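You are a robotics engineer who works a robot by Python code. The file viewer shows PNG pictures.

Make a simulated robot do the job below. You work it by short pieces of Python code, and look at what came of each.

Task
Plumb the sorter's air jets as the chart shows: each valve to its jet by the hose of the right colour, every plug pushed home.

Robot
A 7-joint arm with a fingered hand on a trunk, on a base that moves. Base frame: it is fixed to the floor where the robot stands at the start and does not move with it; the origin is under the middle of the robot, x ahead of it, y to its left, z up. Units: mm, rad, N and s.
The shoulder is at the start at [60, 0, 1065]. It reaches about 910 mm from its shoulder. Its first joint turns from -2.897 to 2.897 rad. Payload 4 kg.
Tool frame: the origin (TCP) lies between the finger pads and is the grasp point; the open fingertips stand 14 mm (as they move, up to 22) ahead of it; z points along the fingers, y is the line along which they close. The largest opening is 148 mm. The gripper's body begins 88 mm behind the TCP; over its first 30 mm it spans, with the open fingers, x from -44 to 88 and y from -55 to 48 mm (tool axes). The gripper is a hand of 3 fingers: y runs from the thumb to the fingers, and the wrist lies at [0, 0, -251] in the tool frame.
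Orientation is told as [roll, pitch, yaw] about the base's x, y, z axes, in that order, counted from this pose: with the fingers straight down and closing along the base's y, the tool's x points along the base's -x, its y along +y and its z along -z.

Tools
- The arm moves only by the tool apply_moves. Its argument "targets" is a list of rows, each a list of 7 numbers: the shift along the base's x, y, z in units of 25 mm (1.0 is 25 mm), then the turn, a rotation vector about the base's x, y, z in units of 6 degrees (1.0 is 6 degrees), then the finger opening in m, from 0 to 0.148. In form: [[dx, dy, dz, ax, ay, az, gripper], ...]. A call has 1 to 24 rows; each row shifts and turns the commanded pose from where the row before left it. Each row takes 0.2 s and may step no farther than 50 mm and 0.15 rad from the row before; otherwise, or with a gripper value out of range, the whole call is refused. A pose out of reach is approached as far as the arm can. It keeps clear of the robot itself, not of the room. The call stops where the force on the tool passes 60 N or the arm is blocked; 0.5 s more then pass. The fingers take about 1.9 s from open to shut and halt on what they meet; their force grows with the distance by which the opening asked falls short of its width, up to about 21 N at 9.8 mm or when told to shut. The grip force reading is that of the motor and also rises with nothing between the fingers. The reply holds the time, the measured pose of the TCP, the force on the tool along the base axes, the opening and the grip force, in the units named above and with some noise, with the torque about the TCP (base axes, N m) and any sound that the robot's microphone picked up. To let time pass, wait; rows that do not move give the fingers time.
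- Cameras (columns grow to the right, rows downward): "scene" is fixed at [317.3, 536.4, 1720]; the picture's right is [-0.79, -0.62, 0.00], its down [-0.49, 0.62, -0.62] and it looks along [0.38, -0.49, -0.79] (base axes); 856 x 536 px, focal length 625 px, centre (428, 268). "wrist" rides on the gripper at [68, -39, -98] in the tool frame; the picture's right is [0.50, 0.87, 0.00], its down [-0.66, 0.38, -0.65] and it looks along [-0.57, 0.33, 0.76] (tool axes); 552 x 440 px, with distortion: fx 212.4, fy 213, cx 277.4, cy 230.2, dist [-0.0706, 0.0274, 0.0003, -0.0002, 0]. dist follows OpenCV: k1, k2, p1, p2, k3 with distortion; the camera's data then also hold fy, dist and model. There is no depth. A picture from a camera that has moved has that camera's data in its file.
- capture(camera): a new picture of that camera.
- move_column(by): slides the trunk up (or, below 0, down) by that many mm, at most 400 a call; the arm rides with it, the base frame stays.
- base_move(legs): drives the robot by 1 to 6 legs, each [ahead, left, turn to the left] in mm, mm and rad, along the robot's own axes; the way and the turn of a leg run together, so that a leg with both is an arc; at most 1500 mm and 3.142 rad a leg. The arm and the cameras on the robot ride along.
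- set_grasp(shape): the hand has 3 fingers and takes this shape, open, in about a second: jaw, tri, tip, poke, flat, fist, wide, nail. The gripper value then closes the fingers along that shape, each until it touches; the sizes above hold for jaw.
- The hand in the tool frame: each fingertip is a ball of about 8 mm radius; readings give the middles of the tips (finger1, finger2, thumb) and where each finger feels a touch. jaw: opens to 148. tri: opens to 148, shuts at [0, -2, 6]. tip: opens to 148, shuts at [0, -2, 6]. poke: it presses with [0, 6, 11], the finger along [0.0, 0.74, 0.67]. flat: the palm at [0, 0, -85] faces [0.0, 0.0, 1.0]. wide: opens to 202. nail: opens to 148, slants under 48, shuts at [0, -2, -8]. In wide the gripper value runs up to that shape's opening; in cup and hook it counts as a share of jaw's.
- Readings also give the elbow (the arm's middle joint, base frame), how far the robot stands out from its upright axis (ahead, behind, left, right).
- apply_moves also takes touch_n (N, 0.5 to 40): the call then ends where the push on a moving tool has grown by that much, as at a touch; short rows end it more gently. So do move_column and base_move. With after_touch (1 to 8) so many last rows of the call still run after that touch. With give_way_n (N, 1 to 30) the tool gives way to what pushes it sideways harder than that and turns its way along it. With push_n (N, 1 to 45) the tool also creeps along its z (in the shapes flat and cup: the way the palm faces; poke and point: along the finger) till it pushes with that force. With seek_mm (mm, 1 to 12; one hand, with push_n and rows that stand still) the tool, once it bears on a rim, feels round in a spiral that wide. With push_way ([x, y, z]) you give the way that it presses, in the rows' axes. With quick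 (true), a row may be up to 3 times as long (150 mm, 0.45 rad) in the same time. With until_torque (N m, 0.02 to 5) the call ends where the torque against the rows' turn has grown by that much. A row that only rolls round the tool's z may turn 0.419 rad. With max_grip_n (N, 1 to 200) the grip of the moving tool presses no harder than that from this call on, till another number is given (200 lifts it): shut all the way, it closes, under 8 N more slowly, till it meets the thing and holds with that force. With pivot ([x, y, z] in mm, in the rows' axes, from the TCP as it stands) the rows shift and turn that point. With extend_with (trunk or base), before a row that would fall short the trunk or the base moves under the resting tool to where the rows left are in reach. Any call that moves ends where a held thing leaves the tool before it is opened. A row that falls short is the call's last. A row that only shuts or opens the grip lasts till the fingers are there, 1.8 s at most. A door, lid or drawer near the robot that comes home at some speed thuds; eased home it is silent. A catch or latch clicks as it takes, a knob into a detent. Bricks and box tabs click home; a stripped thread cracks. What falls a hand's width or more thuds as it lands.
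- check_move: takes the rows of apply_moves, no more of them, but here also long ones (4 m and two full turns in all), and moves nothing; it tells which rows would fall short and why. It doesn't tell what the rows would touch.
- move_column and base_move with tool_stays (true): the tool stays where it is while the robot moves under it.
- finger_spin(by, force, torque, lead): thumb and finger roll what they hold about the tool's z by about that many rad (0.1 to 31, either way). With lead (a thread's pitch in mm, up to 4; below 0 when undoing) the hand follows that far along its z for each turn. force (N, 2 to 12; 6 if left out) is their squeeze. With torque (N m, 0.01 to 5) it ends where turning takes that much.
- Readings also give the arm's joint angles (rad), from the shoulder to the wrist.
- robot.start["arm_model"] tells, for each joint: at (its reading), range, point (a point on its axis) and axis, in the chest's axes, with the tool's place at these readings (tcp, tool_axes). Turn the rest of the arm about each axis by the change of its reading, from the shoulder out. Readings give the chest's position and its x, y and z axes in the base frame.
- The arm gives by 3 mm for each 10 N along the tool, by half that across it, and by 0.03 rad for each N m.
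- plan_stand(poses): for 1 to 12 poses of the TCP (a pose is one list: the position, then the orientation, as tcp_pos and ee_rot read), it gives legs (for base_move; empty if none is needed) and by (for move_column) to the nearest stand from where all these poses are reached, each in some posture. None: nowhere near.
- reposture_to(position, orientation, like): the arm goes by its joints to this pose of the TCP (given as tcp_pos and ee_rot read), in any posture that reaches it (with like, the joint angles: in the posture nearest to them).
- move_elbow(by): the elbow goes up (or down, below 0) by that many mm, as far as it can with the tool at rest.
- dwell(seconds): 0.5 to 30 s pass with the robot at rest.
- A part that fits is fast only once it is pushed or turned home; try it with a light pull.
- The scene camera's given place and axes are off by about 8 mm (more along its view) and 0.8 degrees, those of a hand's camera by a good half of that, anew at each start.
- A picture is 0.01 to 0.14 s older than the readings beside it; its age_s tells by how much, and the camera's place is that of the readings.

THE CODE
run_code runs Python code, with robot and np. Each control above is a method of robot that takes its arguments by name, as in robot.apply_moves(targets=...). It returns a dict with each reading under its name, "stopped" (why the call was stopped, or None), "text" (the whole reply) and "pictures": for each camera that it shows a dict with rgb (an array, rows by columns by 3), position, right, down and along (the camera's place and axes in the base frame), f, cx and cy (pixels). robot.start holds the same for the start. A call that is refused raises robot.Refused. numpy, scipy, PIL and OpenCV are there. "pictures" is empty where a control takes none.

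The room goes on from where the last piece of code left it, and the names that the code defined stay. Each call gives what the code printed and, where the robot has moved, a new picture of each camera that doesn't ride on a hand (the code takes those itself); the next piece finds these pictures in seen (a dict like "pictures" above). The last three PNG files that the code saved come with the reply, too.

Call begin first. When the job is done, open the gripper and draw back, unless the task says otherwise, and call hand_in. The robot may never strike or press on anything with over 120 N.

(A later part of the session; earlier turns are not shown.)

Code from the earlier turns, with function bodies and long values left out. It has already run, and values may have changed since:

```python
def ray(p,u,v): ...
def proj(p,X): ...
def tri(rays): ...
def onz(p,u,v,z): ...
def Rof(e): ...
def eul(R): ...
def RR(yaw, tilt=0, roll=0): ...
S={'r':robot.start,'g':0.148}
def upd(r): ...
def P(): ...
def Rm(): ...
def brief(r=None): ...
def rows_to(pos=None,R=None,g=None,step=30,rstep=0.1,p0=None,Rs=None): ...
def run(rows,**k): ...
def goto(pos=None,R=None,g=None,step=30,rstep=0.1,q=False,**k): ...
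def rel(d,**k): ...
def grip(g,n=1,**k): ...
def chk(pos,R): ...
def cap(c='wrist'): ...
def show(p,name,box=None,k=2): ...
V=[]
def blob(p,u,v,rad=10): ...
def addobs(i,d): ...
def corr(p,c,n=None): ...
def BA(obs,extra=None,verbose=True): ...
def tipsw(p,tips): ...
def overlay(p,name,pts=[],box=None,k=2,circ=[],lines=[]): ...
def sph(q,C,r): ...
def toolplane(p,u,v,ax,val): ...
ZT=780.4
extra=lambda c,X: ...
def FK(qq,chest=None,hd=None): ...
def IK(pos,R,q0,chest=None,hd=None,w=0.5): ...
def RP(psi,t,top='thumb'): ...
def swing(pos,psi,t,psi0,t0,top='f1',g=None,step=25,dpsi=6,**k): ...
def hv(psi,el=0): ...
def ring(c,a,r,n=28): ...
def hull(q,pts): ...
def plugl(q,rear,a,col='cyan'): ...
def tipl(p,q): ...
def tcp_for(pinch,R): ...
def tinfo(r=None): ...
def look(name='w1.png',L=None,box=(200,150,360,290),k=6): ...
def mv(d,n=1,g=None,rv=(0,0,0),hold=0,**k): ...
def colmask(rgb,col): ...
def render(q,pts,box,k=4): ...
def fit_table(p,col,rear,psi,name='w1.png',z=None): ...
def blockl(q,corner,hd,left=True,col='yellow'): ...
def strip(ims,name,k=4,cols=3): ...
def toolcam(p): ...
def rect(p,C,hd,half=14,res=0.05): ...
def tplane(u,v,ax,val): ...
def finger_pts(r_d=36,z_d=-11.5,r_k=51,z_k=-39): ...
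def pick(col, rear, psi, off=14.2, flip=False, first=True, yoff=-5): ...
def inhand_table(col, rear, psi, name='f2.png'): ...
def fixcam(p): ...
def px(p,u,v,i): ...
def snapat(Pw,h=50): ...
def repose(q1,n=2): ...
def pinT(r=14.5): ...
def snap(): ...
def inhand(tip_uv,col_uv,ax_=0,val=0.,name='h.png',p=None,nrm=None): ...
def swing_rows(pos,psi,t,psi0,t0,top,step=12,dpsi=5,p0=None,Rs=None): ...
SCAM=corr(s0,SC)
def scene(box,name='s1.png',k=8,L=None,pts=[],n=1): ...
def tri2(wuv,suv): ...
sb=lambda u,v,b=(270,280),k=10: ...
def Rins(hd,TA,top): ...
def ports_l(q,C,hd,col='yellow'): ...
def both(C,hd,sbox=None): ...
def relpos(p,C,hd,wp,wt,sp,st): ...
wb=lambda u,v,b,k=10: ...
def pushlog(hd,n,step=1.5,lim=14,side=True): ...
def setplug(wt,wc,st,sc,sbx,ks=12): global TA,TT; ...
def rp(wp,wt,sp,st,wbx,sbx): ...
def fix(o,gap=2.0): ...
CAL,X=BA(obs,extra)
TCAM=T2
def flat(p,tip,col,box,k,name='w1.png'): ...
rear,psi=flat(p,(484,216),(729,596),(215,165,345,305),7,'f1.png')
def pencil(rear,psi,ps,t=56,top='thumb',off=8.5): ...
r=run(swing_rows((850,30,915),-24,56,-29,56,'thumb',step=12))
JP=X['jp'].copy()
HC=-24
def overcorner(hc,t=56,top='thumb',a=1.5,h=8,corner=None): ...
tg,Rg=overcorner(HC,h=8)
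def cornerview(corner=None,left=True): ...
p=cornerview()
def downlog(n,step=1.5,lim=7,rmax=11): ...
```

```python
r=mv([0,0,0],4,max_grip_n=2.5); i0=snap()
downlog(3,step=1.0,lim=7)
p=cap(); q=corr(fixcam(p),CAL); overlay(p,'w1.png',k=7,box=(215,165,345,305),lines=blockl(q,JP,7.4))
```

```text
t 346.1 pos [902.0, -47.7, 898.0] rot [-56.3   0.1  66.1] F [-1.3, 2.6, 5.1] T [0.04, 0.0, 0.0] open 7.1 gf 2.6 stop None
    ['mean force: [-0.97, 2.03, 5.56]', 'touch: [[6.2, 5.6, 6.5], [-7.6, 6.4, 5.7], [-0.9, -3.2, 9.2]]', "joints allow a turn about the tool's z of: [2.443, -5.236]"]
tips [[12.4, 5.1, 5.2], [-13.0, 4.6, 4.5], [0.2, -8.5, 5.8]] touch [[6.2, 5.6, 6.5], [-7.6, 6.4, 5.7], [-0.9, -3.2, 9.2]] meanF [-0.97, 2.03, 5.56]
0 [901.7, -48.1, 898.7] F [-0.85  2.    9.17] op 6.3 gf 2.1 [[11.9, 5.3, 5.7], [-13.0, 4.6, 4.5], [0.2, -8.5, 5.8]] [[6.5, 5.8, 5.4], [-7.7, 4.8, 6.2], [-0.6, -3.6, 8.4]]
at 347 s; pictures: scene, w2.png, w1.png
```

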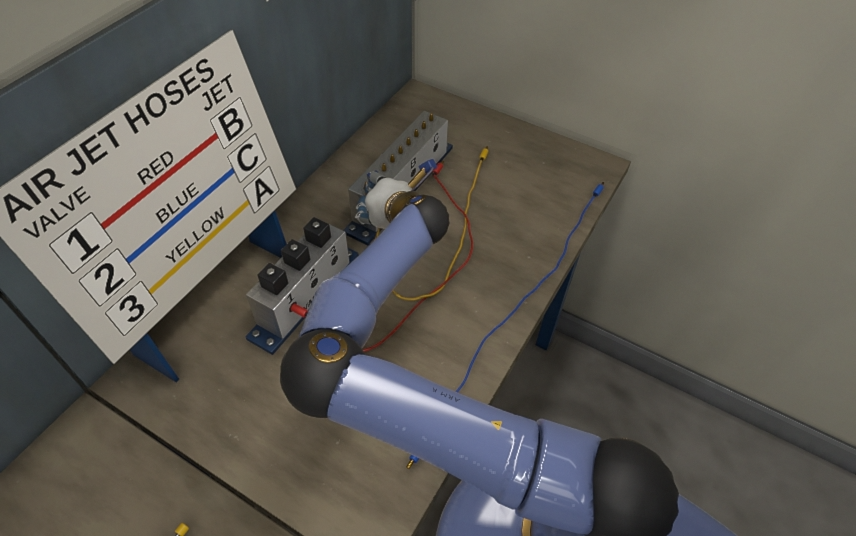

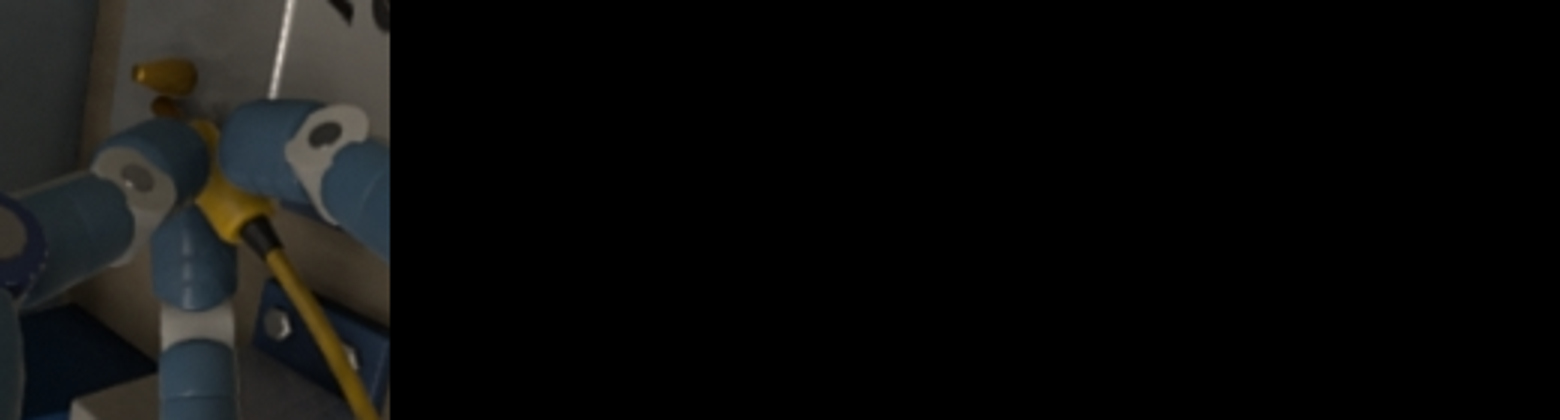

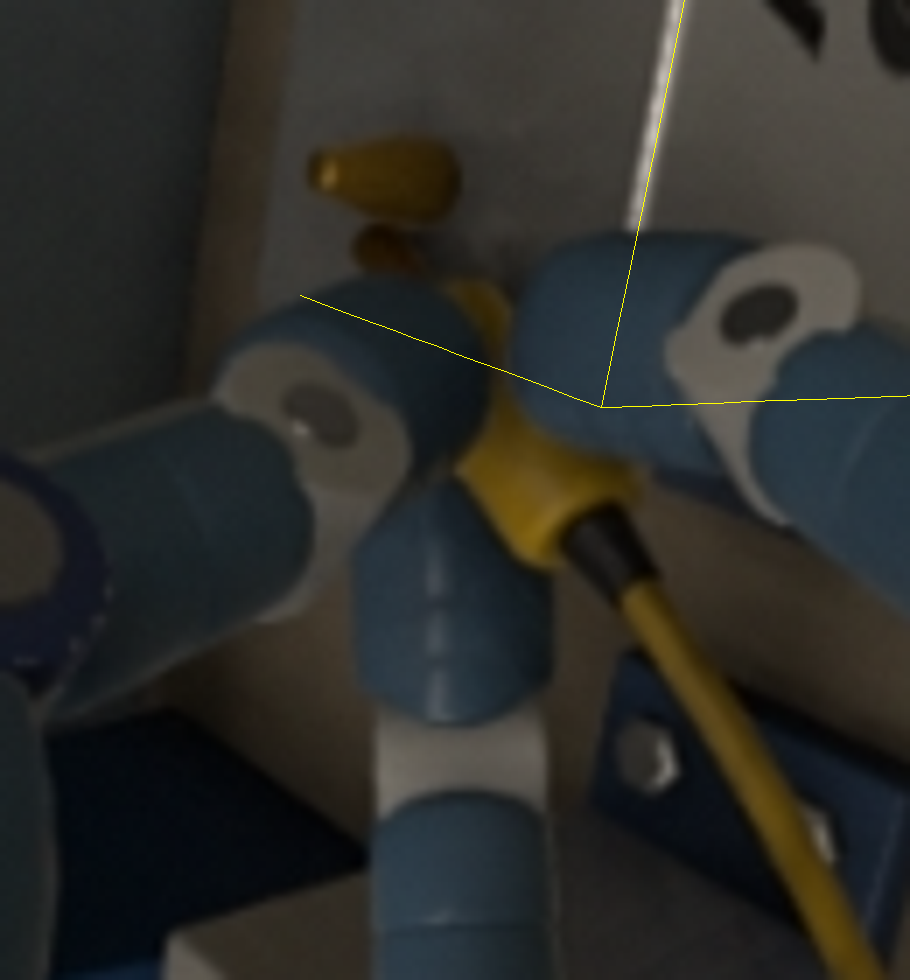

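```python
mv([0,0,5],3,hold=1,max_grip_n=4)
mv(2.5*hv(HC)+1.8*hv(HC-90),1,hold=2); ims=[snap()]
mv([0,0,-7],7,touch_n=3); mv([0,0,0],3); ims.append(snap())
mv([0,0,0],3,g=0.007); ims.append(snap())
strip(ims,'w1.png',k=4)
```

```text
t 348.3 pos [902.5, -49.4, 900.8] rot [-56.1   0.1  66. ] F [0.1, 0.8, 0.6] T [0.01, -0.02, 0.0] open 7.2 gf 2.8 stop None
    ['touch: [[6.2, 7.5, 5.5], [-7.5, 7.2, 6.1], [-1.2, -1.1, 9.0]]', "joints allow a turn about the tool's z of: [2.443, -5.236]"]
tips [[12.2, 5.4, 6.0], [-13.2, 7.3, 4.9], [0.3, -6.8, 5.1]] touch [[6.2, 7.5, 5.5], [-7.5, 7.2, 6.1], [-1.2, -1.1, 9.0]] meanF None
t 349.2 pos [904.5, -51.1, 899.5] rot [-56.1   0.1  66.1] F [-1.0, 1.8, 1.0] T [0.02, 0.01, 0.03] open 7.3 gf 4.2 stop None
    ['mean force: [-0.22, 1.58, 1.23]', 'touch: [[5.4, 6.3, 6.5], [-8.2, 6.4, 7.7], [-1.1, -0.4, 8.7]]', "joints allow a turn about the tool's z of: [2.618, -5.236]"]
tips [[12.1, 5.4, 6.4], [-13.0, 6.2, 6.7], [-0.4, -6.4, 4.8]] touch [[5.4, 6.3, 6.5], [-8.2, 6.4, 7.7], [-1.1, -0.4, 8.7]] meanF [-0.22, 1.58, 1.23]
t 350.5 pos [903.7, -51.1, 900.3] rot [-56.1   0.1  66.1] F [0.1, 0.3, 1.6] T [-0.01, -0.03, 0.03] open 8.4 gf 4.2 stop stopped in row 4: the force on the tool changed by as much as was asked; the commanded pose now lies on the row's line, as far along as the tool got
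    ['touch: [[6.5, 6.4, 5.1], [-8.8, 5.5, 7.3], [-1.9, -1.1, 8.4]]', "joints allow a turn about the tool's z of: [2.618, -5.236]", "stopped in row 4: the force on the tool changed by as much as was asked; the commanded pose now lies on the row's line, as far along as the tool got"]
tips [[12.1, 3.4, 5.2], [-13.2, 4.7, 5.2], [0.1, -6.8, 4.7]] touch [[6.5, 6.4, 5.1], [-8.8, 5.5, 7.3], [-1.9, -1.1, 8.4]] meanF None
t 351.2 pos [903.7, -51.0, 900.3] rot [-56.1   0.1  66.1] F [0.3, -0.2, 3.0] T [0.04, -0.04, -0.01] open 8.4 gf 4.0 stop None
    ['mean force: [0.5, 0.19, 2.17]', 'touch: [[5.6, 5.8, 5.1], [-7.3, 6.3, 7.3], [-1.5, -0.9, 8.1]]', "joints allow a turn about the tool's z of: [2.618, -5.236]"]
tips [[12.1, 3.4, 5.2], [-13.2, 4.7, 5.2], [0.1, -6.8, 4.7]] touch [[5.6, 5.8, 5.1], [-7.3, 6.3, 7.3], [-1.5, -0.9, 8.1]] meanF [0.5, 0.19, 2.17]
t 352.3 pos [903.7, -50.9, 900.5] rot [-56.1   0.1  66.1] F [1.2, 0.1, 2.6] T [0.0, 0.02, 0.03] open 7.3 gf 0.6 stop None
    ['mean force: [0.64, 0.24, 2.6]', 'touch: [[5.9, 6.2, 6.3], [-8.2, 6.9, 6.8], [-1.0, -1.9, 9.2]]', "joints allow a turn about the tool's z of: [2.618, -5.236]"]
tips [[11.8, 5.1, 6.4], [-13.7, 6.1, 6.2], [0.5, -8.0, 4.8]] touch [[5.9, 6.2, 6.3], [-8.2, 6.9, 6.8], [-1.0, -1.9, 9.2]] meanF [0.64, 0.24, 2.6]
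at 352 s; pictures: scene, w1.png
```

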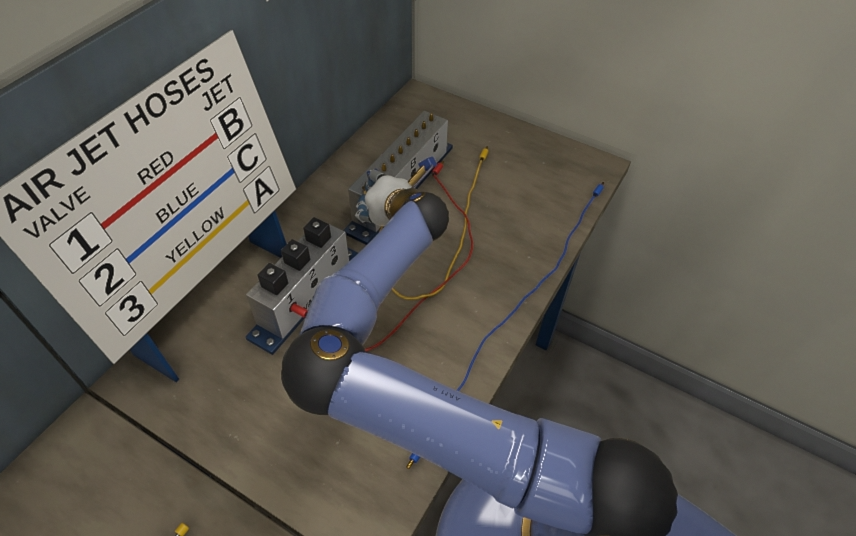

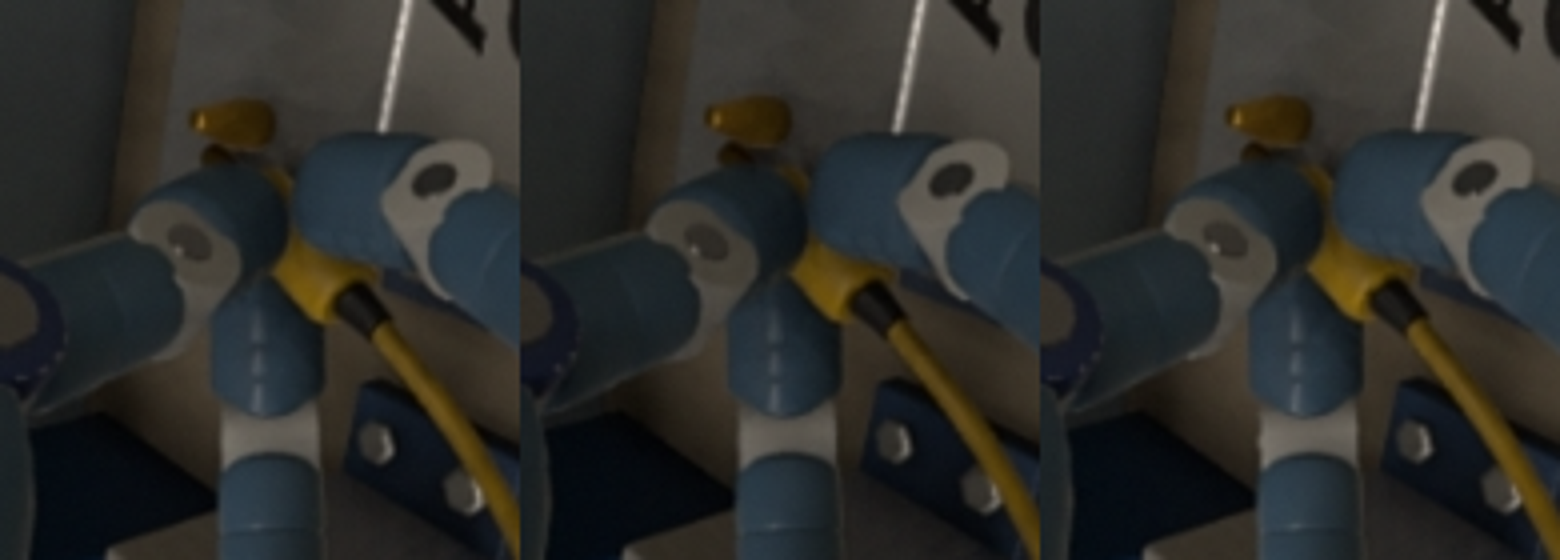

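```python
p=cap()
t,a=inhand(wb(213,152,(215,165),4),wb(373,321,(215,165),4),val=-1.0,p=p,name='w1.png')
R=Rm(); tw=P()+R@t; aw=R@a; print(tw,aw,np.degrees(np.arcsin(aw[2])))
for s in (0,13.5,28,42,50): 
    x=tw-s*aw; print(s,x,'rel vertex along/left/up',(x-JP)@hv(HC),(x-JP)@hv(HC+90),x[2]-JP[2])
q=corr(fixcam(p),CAL)
overlay(p,'w2.png',k=2,lines=blockl(q,JP,7.4)+ports_l(q,X['A'],7.4)+ports_l(q,X['B'],7.4))
```

```text
tip [ -1.   -11.85  25.47] collar [-1.   18.9  -1.33] len 40.78604378251038 axis [ 0.   -0.75  0.66] pitch 41.08326956495114
[929.48 -61.23 896.15] [ 0.88 -0.39  0.26] 15.066586645992466
0 [929.48 -61.23 896.15] rel vertex along/left/up 25.044124995931167 0.3071162500472761 17.34502107962726
13.5 [917.56 -55.95 892.64] rel vertex along/left/up 12.008231839572694 0.2764572204115734 13.835811818282536
28 [904.76 -50.29 888.87] rel vertex along/left/up -1.9932830320716683 0.24352715154356172 10.06666113017161
42 [892.39 -44.82 885.23] rel vertex along/left/up -15.511987046073083 0.21173260229169802 6.427481155443843
50 [885.33 -41.69 883.15] rel vertex along/left/up -23.236960768359577 0.19356428843350554 4.347949741313641
at 352 s; pictures: w1.png, w2.png
```

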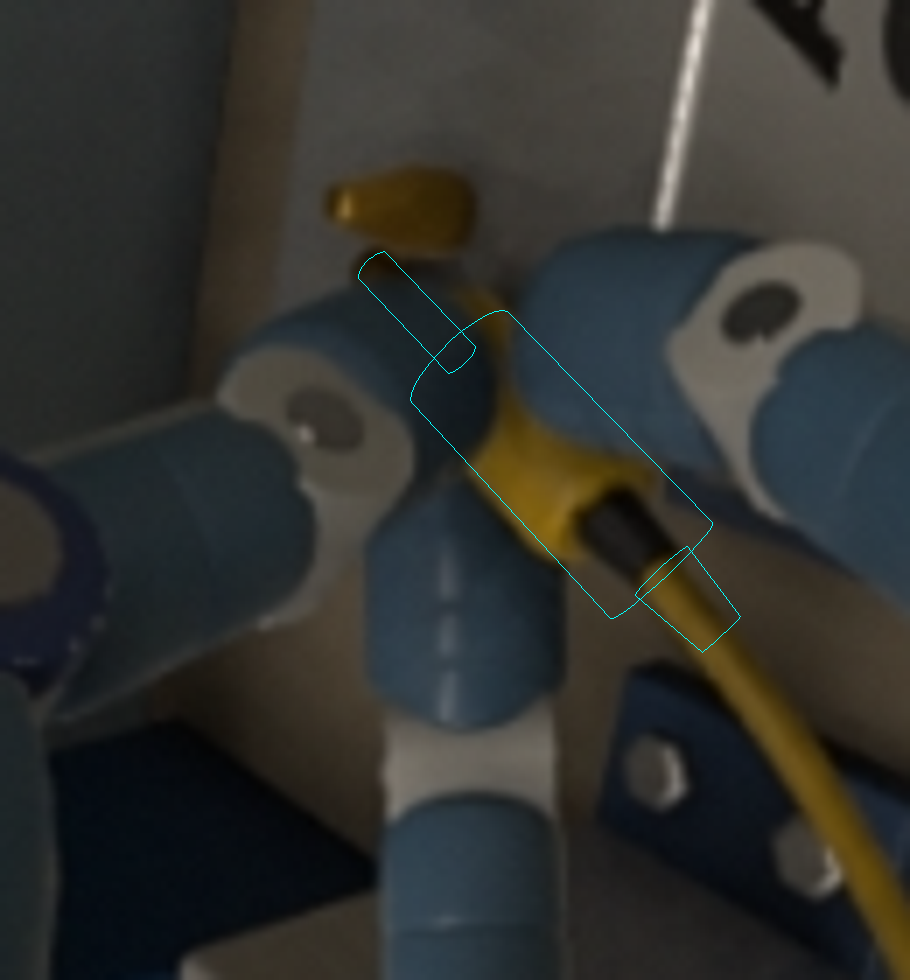

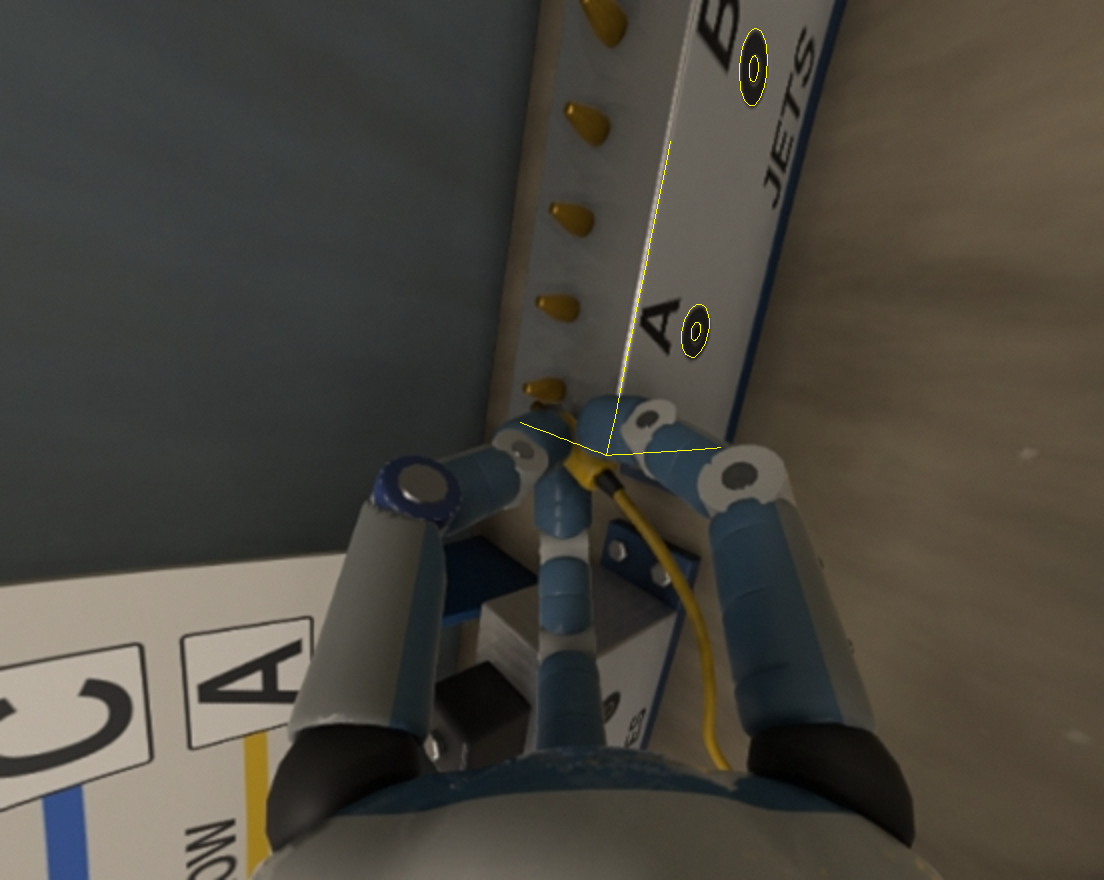

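```python
h=lambda u,v:(u/2-.25,v/2-.25)
q=corr(fixcam(p),CAL); q12=corr(V[12],CAL); q13=corr(V[13],CAL)
print('nozzle1 base',tri([ray(q12,*h(530,346)),ray(q13,*h(476,294)),ray(q,*wb(452,208,(215,165),7))]))
print('nozzle1 tip',tri([ray(q13,*h(447,290)),ray(q,*wb(334,204,(215,165),7))]))
Ts=[];Fs=[]
for i in range(12):
    r=robot.capture(camera='wrist')
    if 'wrist_torque' in r: Ts.append(r['wrist_torque']);Fs.append(r['wrist_force'])
print(r.keys()); print(np.mean(Fs,0),np.mean(Ts,0))
tips=np.array(S['r']['fingertips'])
def ball(c,r=8):
    d=c-TCAM['position']; d/=np.linalg.norm(d); return proj(TCAM,ring(c,d,r,40))
overlay(p,'w1.png',k=7,box=(215,165,345,305),lines=[(ball(c),'lime') for c in tips])
show(V[12],'w2.png',k=2)
```

```text
nozzle1 base (array([935.17, -66.46, 881.89]), [0.1, 0.3, 0.3])
nozzle1 tip (array([937.9 , -64.51, 895.4 ]), [0.4, 0.4])
dict_keys(['stopped', 'text', 'taken', 'pictures'])
numpy/_core/fromnumeric.py:3860: RuntimeWarning: Mean of empty slice.
  return _methods._mean(a, axis=axis, dtype=dtype,
numpy/_core/_methods.py:144: RuntimeWarning: invalid value encountered in scalar divide
  ret = ret.dtype.type(ret / rcount)
nan nan
at 352 s; pictures: w1.png, w2.png
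```

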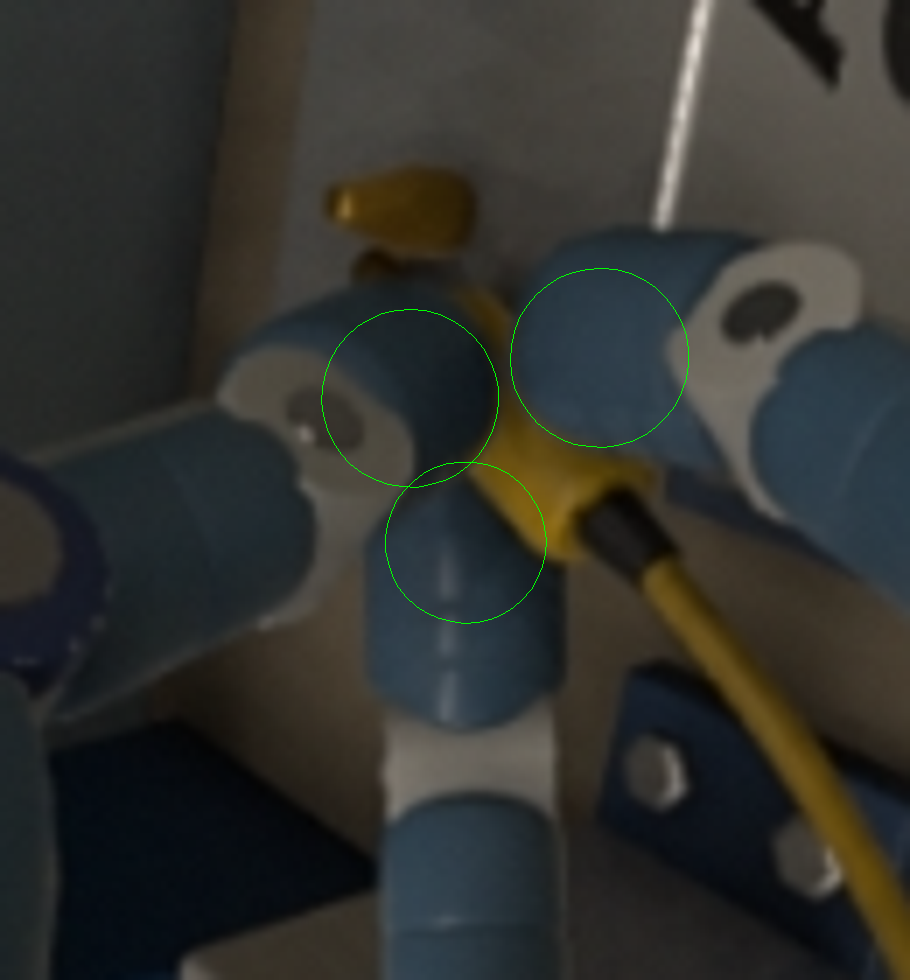

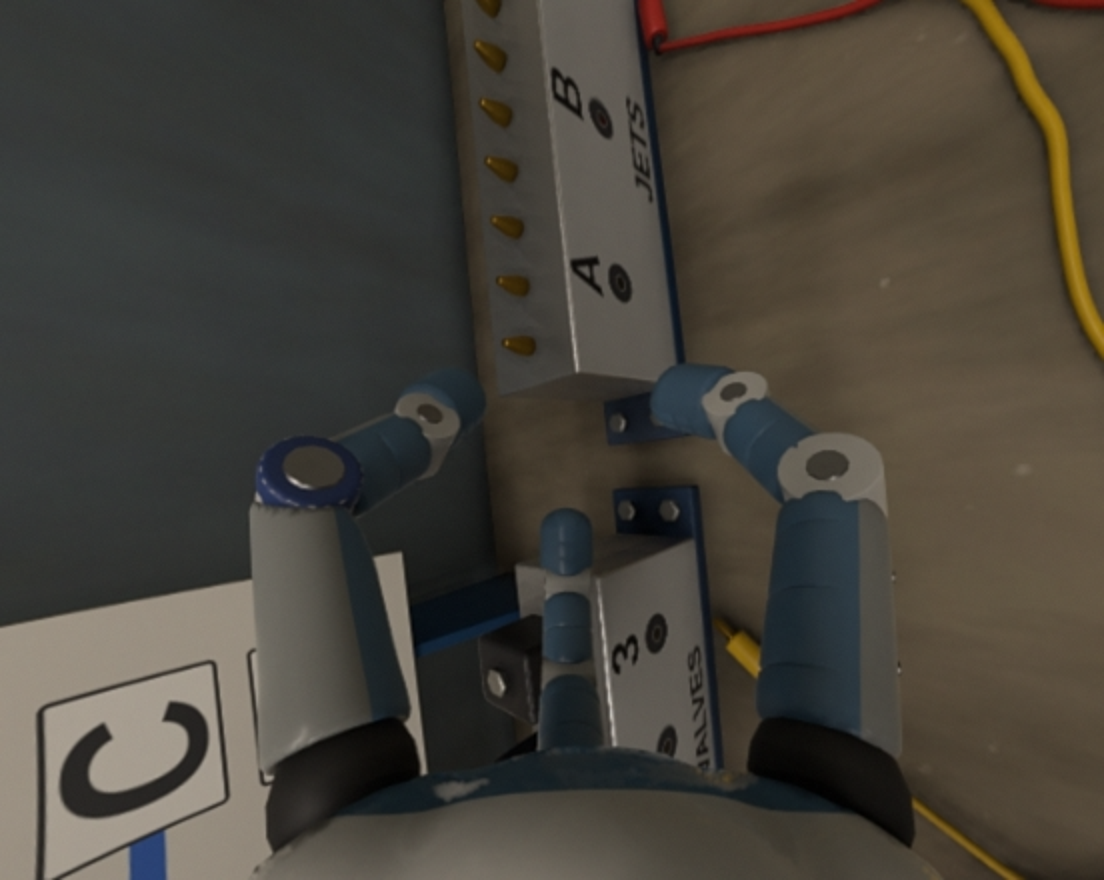

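```python
mv([0,0,0],3,g=0,max_grip_n=4); ims=[snap()]
mv(np.array([0,0,20.])-4*hv(HC),8,hold=1); ims.append(snap())
HC=-50; JP=np.array([906.0,-51.0,880.5])
tg,Rg=overcorner(HC,h=16,a=1.5); chk(tg,Rg)
r=run(swing_rows(tg,HC,56,-24,56,'thumb',dpsi=3),touch_n=3); brief(r); tinfo(); print(r['joint angles'],r['elbow']); ims.append(snap())
strip(ims,'w2.png'); p=cornerview()
```

```text
t 353.2 pos [903.6, -51.0, 900.4] rot [-56.1   0.1  66.1] F [-0.1, 1.7, 2.2] T [0.03, 0.01, 0.02] open 7.0 gf 3.8 stop None
    ['mean force: [0.18, 0.4, 2.4]', 'touch: [[6.4, 6.1, 5.6], [-6.7, 5.7, 6.9], [-0.6, -2.0, 9.0]]', "joints allow a turn about the tool's z of: [2.618, -5.236]"]
tips [[11.9, 3.4, 5.8], [-13.6, 5.7, 5.2], [0.1, -7.7, 4.6]] touch [[6.4, 6.1, 5.6], [-6.7, 5.7, 6.9], [-0.6, -2.0, 9.0]] meanF [0.18, 0.4, 2.4]
t 355.5 pos [899.0, -50.6, 919.5] rot [-56.1   0.1  66. ] F [0.3, -1.0, -0.4] T [-0.02, 0.01, 0.04] open 6.3 gf 3.8 stop None
    ['touch: [[6.1, 6.7, 6.4], [-6.5, 7.4, 6.8], [-0.8, -0.4, 7.6]]', "joints allow a turn about the tool's z of: [2.618, -5.411]"]
tips [[11.2, 4.8, 5.0], [-12.9, 5.9, 5.9], [-0.3, -5.7, 5.1]] touch [[6.1, 6.7, 6.4], [-6.5, 7.4, 6.8], [-0.8, -0.4, 7.6]] meanF None
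every row is in reach
fingertips at the last pose, as now bent (base frame): [[898.0, -58.0, 905.0], [916.0, -42.0, 904.0], [910.0, -55.0, 915.0]]
t 357.9 pos [904.5, -48.3, 911.7] rot [-55.9   0.2  39.9] F [0.0, -0.8, -0.3] T [0.01, 0.0, 0.04] open 6.5 gf 4.1 stop None
    ['touch: [[6.6, 7.0, 6.3], [-7.3, 6.7, 7.1], [-0.8, 0.1, 8.1]]', "joints allow a turn about the tool's z of: [1.745, -5.934]"]
tips [[11.2, 4.8, 5.0], [-12.9, 5.9, 5.9], [-0.2, -6.1, 4.0]] touch [[6.6, 7.0, 6.3], [-7.3, 6.7, 7.1], [-0.8, 0.1, 8.1]] meanF None
[-0.478, 1.197, -1.134, 1.672, 1.859, 0.199, 2.41] [587.3, 348.2, 1178.0]
(np.int64(337), np.int64(164), np.int64(417), np.int64(244))
at 358 s; pictures: scene, w2.png, w1.png, s1.png
```

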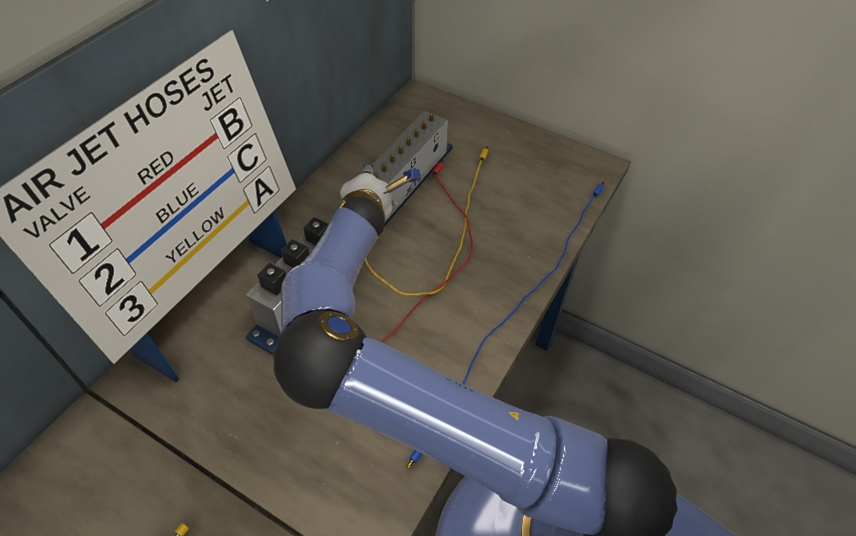

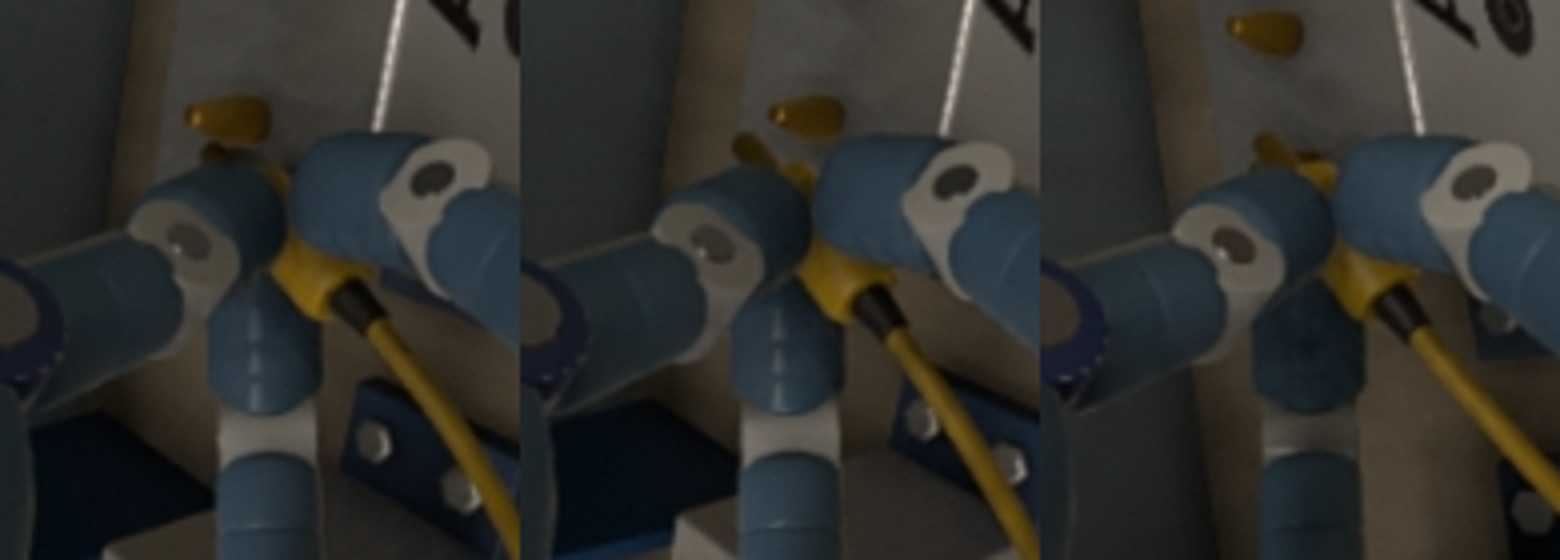

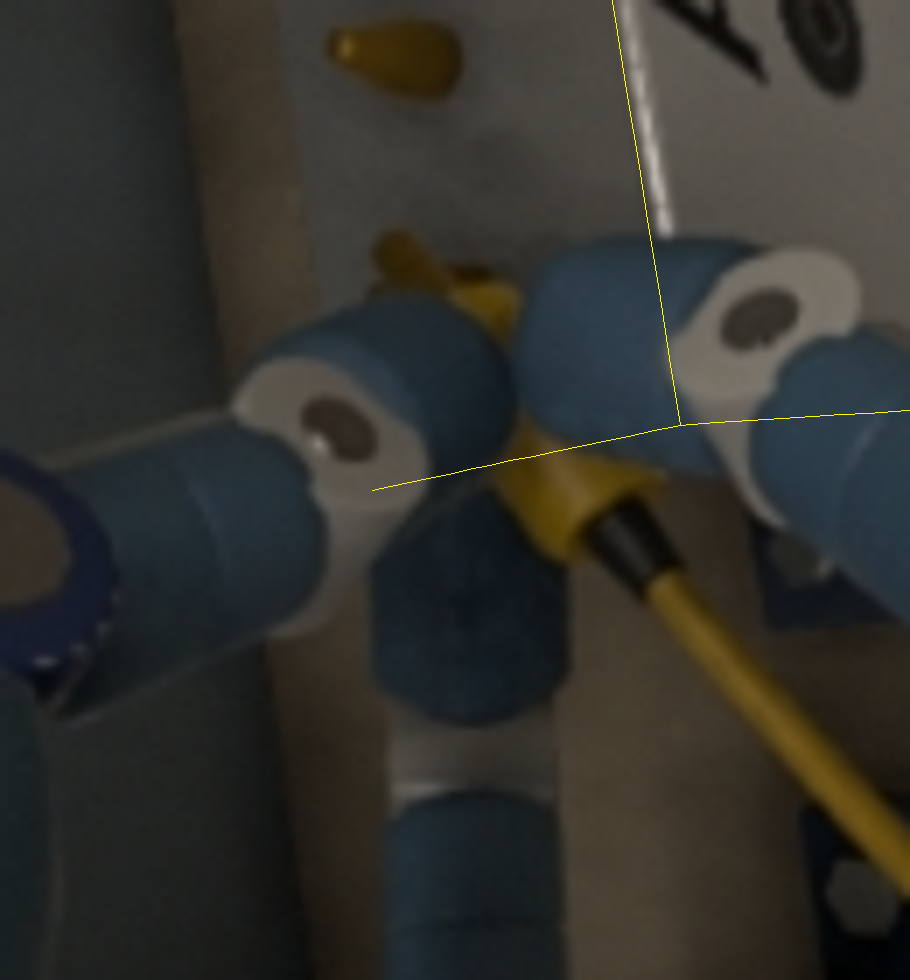

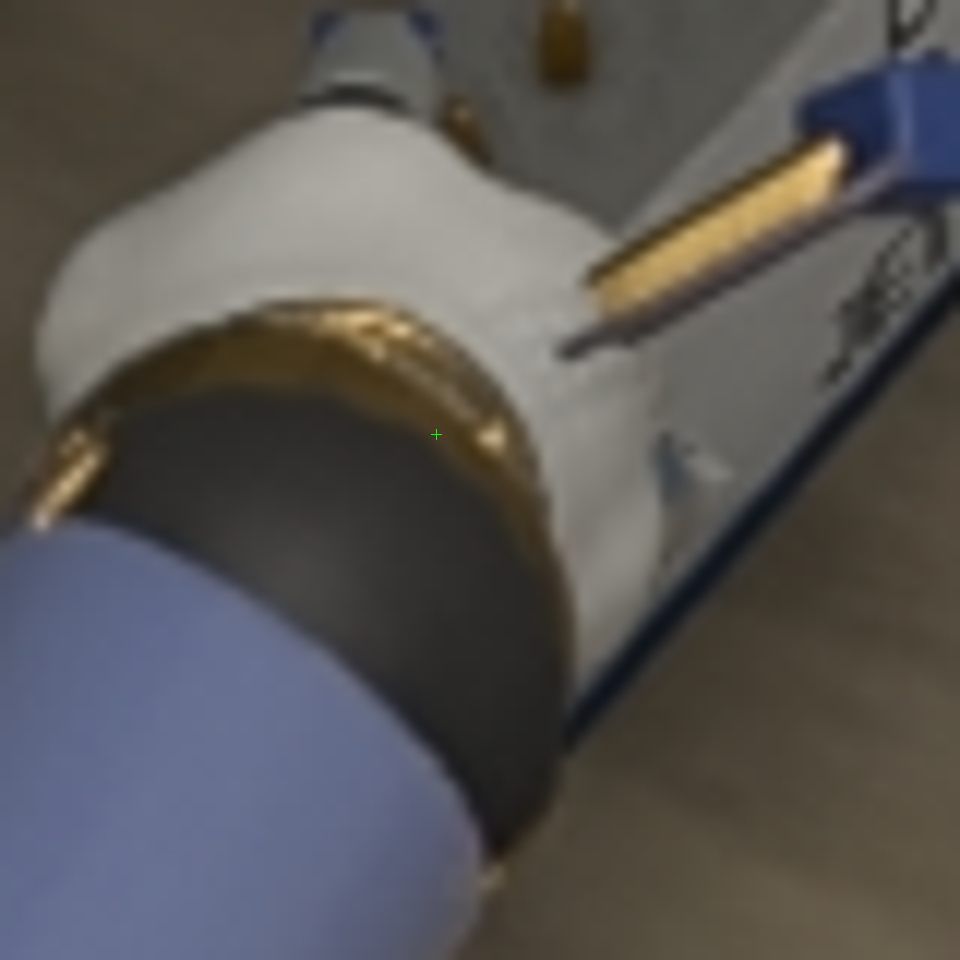

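```python
tg,Rg=overcorner(HC,h=7,a=1.5); print(tg)
mv(tg-P(),3,hold=2,touch_n=2)
downlog(7,step=1.5,lim=2.5)
p=cornerview()
```

```text
[904.3  -48.97 903.81]
t 359.2 pos [906.2, -48.0, 905.1] rot [-55.9   0.1  39.9] F [0.1, -0.1, -0.3] T [0.01, -0.01, 0.02] open 6.8 gf 4.7 stop None
    ['mean force: [-0.13, 0.01, -0.04]', 'touch: [[6.3, 6.9, 5.4], [-6.7, 6.9, 6.9], [0.0, 0.6, 7.6]]', "joints allow a turn about the tool's z of: [1.745, -5.934]"]
tips [[11.2, 4.8, 5.0], [-12.9, 5.9, 5.9], [0.0, -5.3, 4.6]] touch [[6.3, 6.9, 5.4], [-6.7, 6.9, 6.9], [0.0, 0.6, 7.6]] meanF [-0.13, 0.01, -0.04]
0 [904.8, -48.2, 903.4] F [-0.4   0.15 -0.38] op 7.2 gf 3.8 [[11.2, 4.8, 5.0], [-12.9, 5.9, 5.9], [0.0, -5.8, 3.7]] [[5.9, 5.6, 6.4], [-7.2, 7.7, 7.4], [-0.7, -0.4, 7.8]]
1 [905.3, -49.1, 900.5] F [-0.2   0.09 -0.2 ] op 7.2 gf 4.2 [[11.2, 4.8, 5.0], [-12.9, 5.9, 5.9], [0.0, -5.8, 3.7]] [[5.5, 6.5, 6.6], [-6.5, 6.5, 6.4], [-0.1, 0.2, 8.1]]
2 [906.4, -48.9, 900.6] F [0.15 0.06 0.94] op 7.3 gf 3.2 [[11.2, 4.8, 5.0], [-12.9, 5.9, 5.9], [0.0, -5.8, 3.7]] [[6.7, 5.6, 6.5], [-6.8, 6.3, 6.3], [-1.4, -0.3, 8.0]]
3 [906.3, -48.6, 900.4] F [-0.22 -0.25  2.74] op 7.2 gf 4.5 [[11.2, 4.8, 5.0], [-12.9, 5.9, 5.9], [-0.6, -5.1, 4.0]] [[6.2, 6.8, 6.2], [-7.2, 7.3, 6.3], [0.4, 0.6, 8.0]]
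(np.int64(337), np.int64(164), np.int64(417), np.int64(244))
at 363 s; pictures: scene, w2.png, w1.png, s1.png
```

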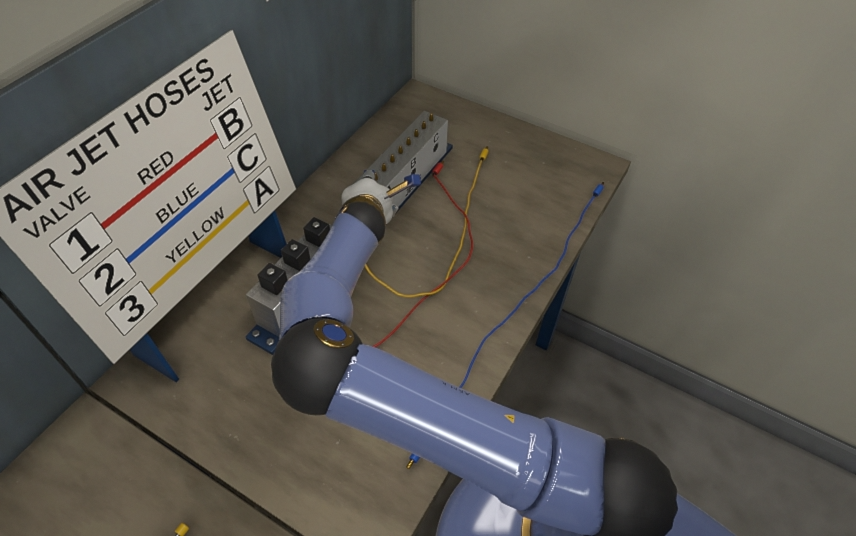

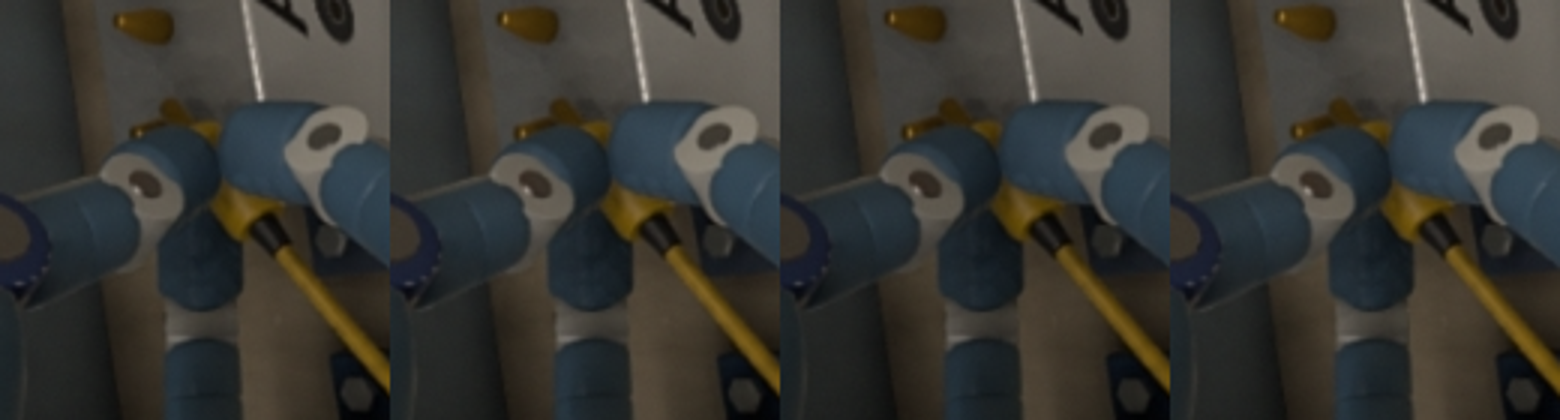

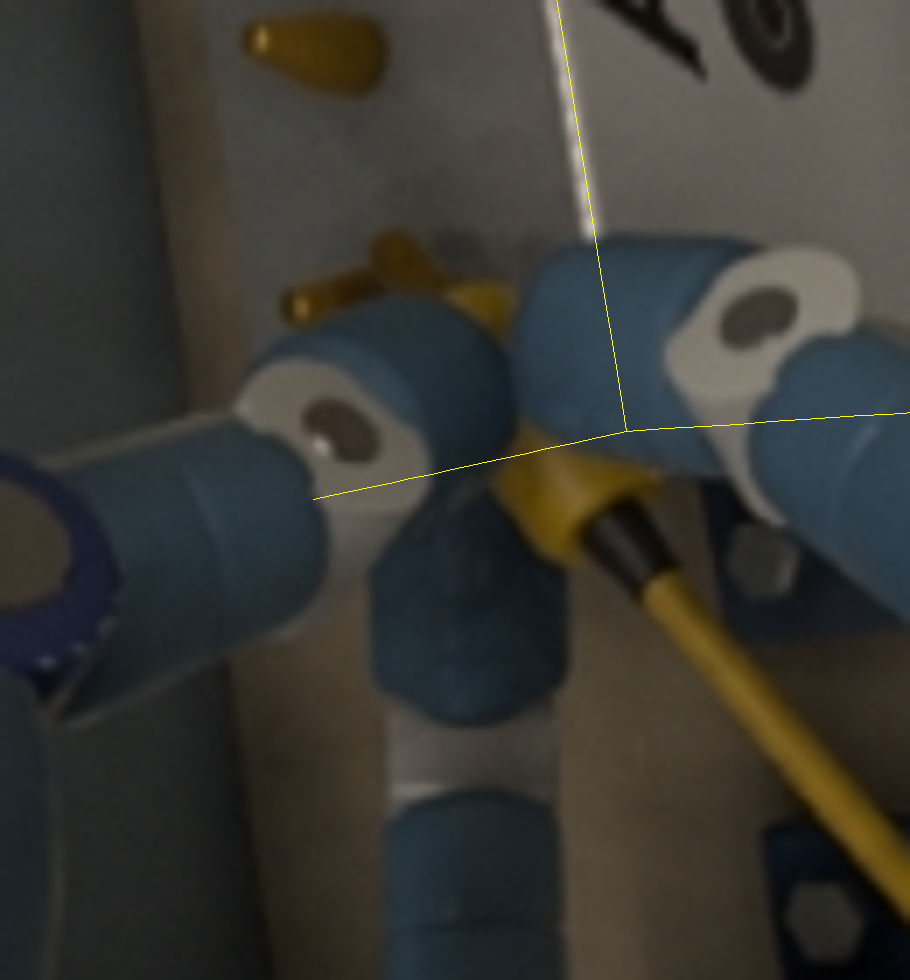

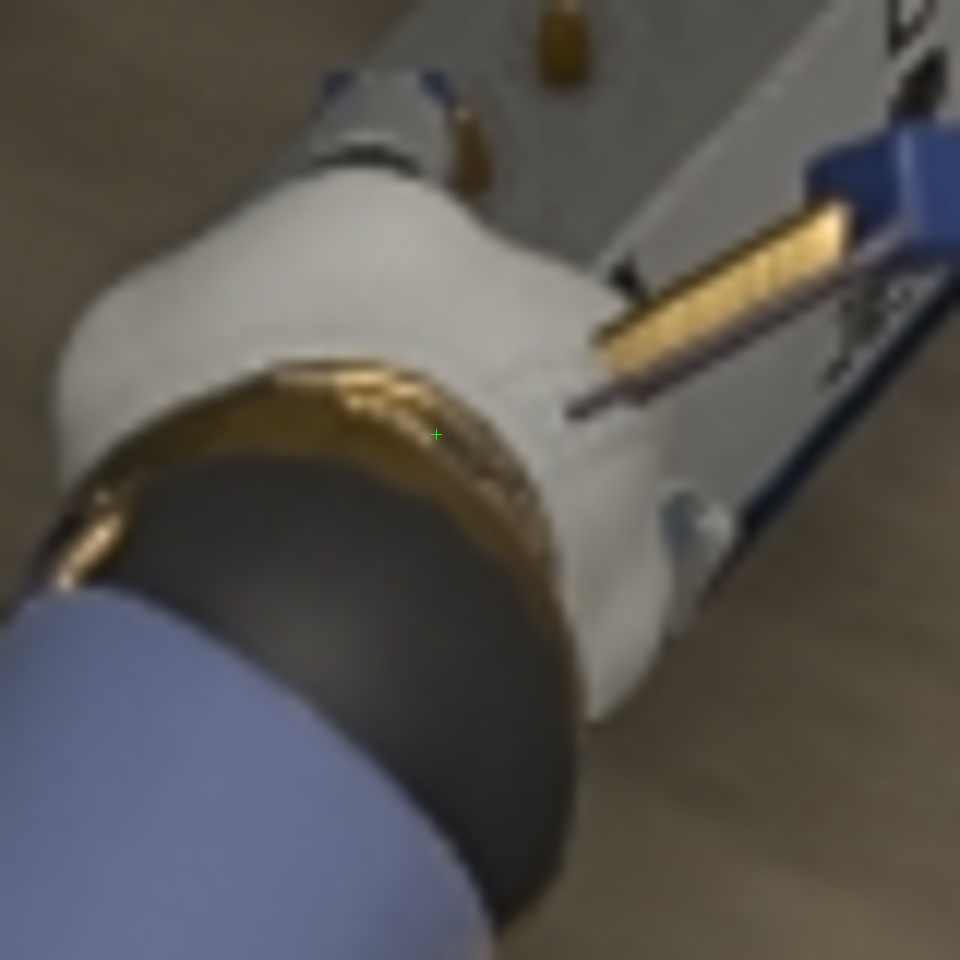

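```python
mv([0,0,5],3,hold=1)
Rg=RP(HC,65,'thumb'); pinch=np.array([0,6.3,6.3])
tg=JP-1.5*hv(HC)+[0,0,6.5+7]-Rg@pinch; print(tg); chk(tg,Rg)
r=run(swing_rows(tg,HC,65,HC,56,'thumb',dpsi=1.5),touch_n=3); brief(r); print(r['joint angles'])
d=tg-P(); mv([d[0],d[1],0],1,hold=2)
downlog(8,step=1.3,lim=2.5)
p=cornerview()
```

```text
t 364.4 pos [904.2, -49.5, 903.7] rot [-55.7   0.1  39.9] F [0.7, -0.4, -0.4] T [0.02, 0.01, 0.01] open 6.2 gf 3.5 stop None
    ['touch: [[5.9, 6.8, 6.1], [-6.9, 7.9, 7.3], [0.1, 1.0, 8.1]]', "joints allow a turn about the tool's z of: [1.745, -5.934]"]
tips [[12.5, 6.2, 5.4], [-13.2, 7.2, 5.5], [-0.6, -5.1, 4.0]] touch [[5.9, 6.8, 6.1], [-6.9, 7.9, 7.3], [0.1, 1.0, 8.1]] meanF None
[903.08 -47.52 902.37]
every row is in reach
fingertips at the last pose, as now bent (base frame): [[897.0, -57.0, 895.0], [916.0, -41.0, 894.0], [908.0, -52.0, 906.0]]
t 366.0 pos [904.2, -47.3, 902.7] rot [-65.   -0.2  39.9] F [-0.2, 0.0, 0.5] T [0.04, -0.01, -0.04] open 6.2 gf 3.8 stop None
    ['touch: [[5.7, 7.2, 5.7], [-8.6, 7.1, 7.2], [0.7, 1.2, 6.8]]', "joints allow a turn about the tool's z of: [1.396, -5.934]"]
[-0.609, 1.52, -1.351, 1.735, 2.346, 0.311, 2.276]
t 366.7 pos [903.3, -47.5, 901.4] rot [-65.   -0.2  39.9] F [0.2, -0.3, -1.0] T [-0.01, 0.03, 0.0] open 5.8 gf 4.2 stop None
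    ['mean force: [-0.14, 0.15, -0.39]', 'touch: [[4.9, 5.6, 5.6], [-6.9, 6.7, 6.6], [1.4, 0.6, 7.2]]', "joints allow a turn about the tool's z of: [1.396, -5.934]"]
tips [[11.0, 5.0, 4.7], [-13.5, 5.8, 5.4], [-0.6, -5.1, 4.0]] touch [[4.9, 5.6, 5.6], [-6.9, 6.7, 6.6], [1.4, 0.6, 7.2]] meanF [-0.14, 0.15, -0.39]
0 [903.2, -47.0, 900.9] F [ 0.25  0.23 -0.59] op 5.6 gf 3.9 [[11.0, 5.0, 4.7], [-13.5, 5.8, 5.4], [-0.6, -5.1, 4.0]] [[6.2, 6.1, 5.5], [-6.8, 7.6, 7.1], [1.2, 0.5, 7.9]]
1 [901.6, -46.9, 899.7] F [0.33 0.11 1.41] op 6.4 gf 3.6 [[12.1, 5.2, 5.4], [-13.5, 5.8, 5.4], [-0.6, -5.1, 4.0]] [[6.1, 6.2, 6.5], [-6.7, 7.0, 8.1], [0.5, 1.3, 7.0]]
2 [903.0, -47.1, 900.5] F [0.25 0.25 3.41] op 6.6 gf 4.1 [[11.8, 4.1, 4.9], [-12.6, 5.1, 6.0], [-0.6, -5.1, 4.0]] [[5.6, 6.5, 5.9], [-6.6, 6.6, 6.6], [-0.5, 1.0, 6.8]]
(np.int64(337), np.int64(164), np.int64(417), np.int64(244))
at 370 s; pictures: scene, w2.png, w1.png, s1.png
```

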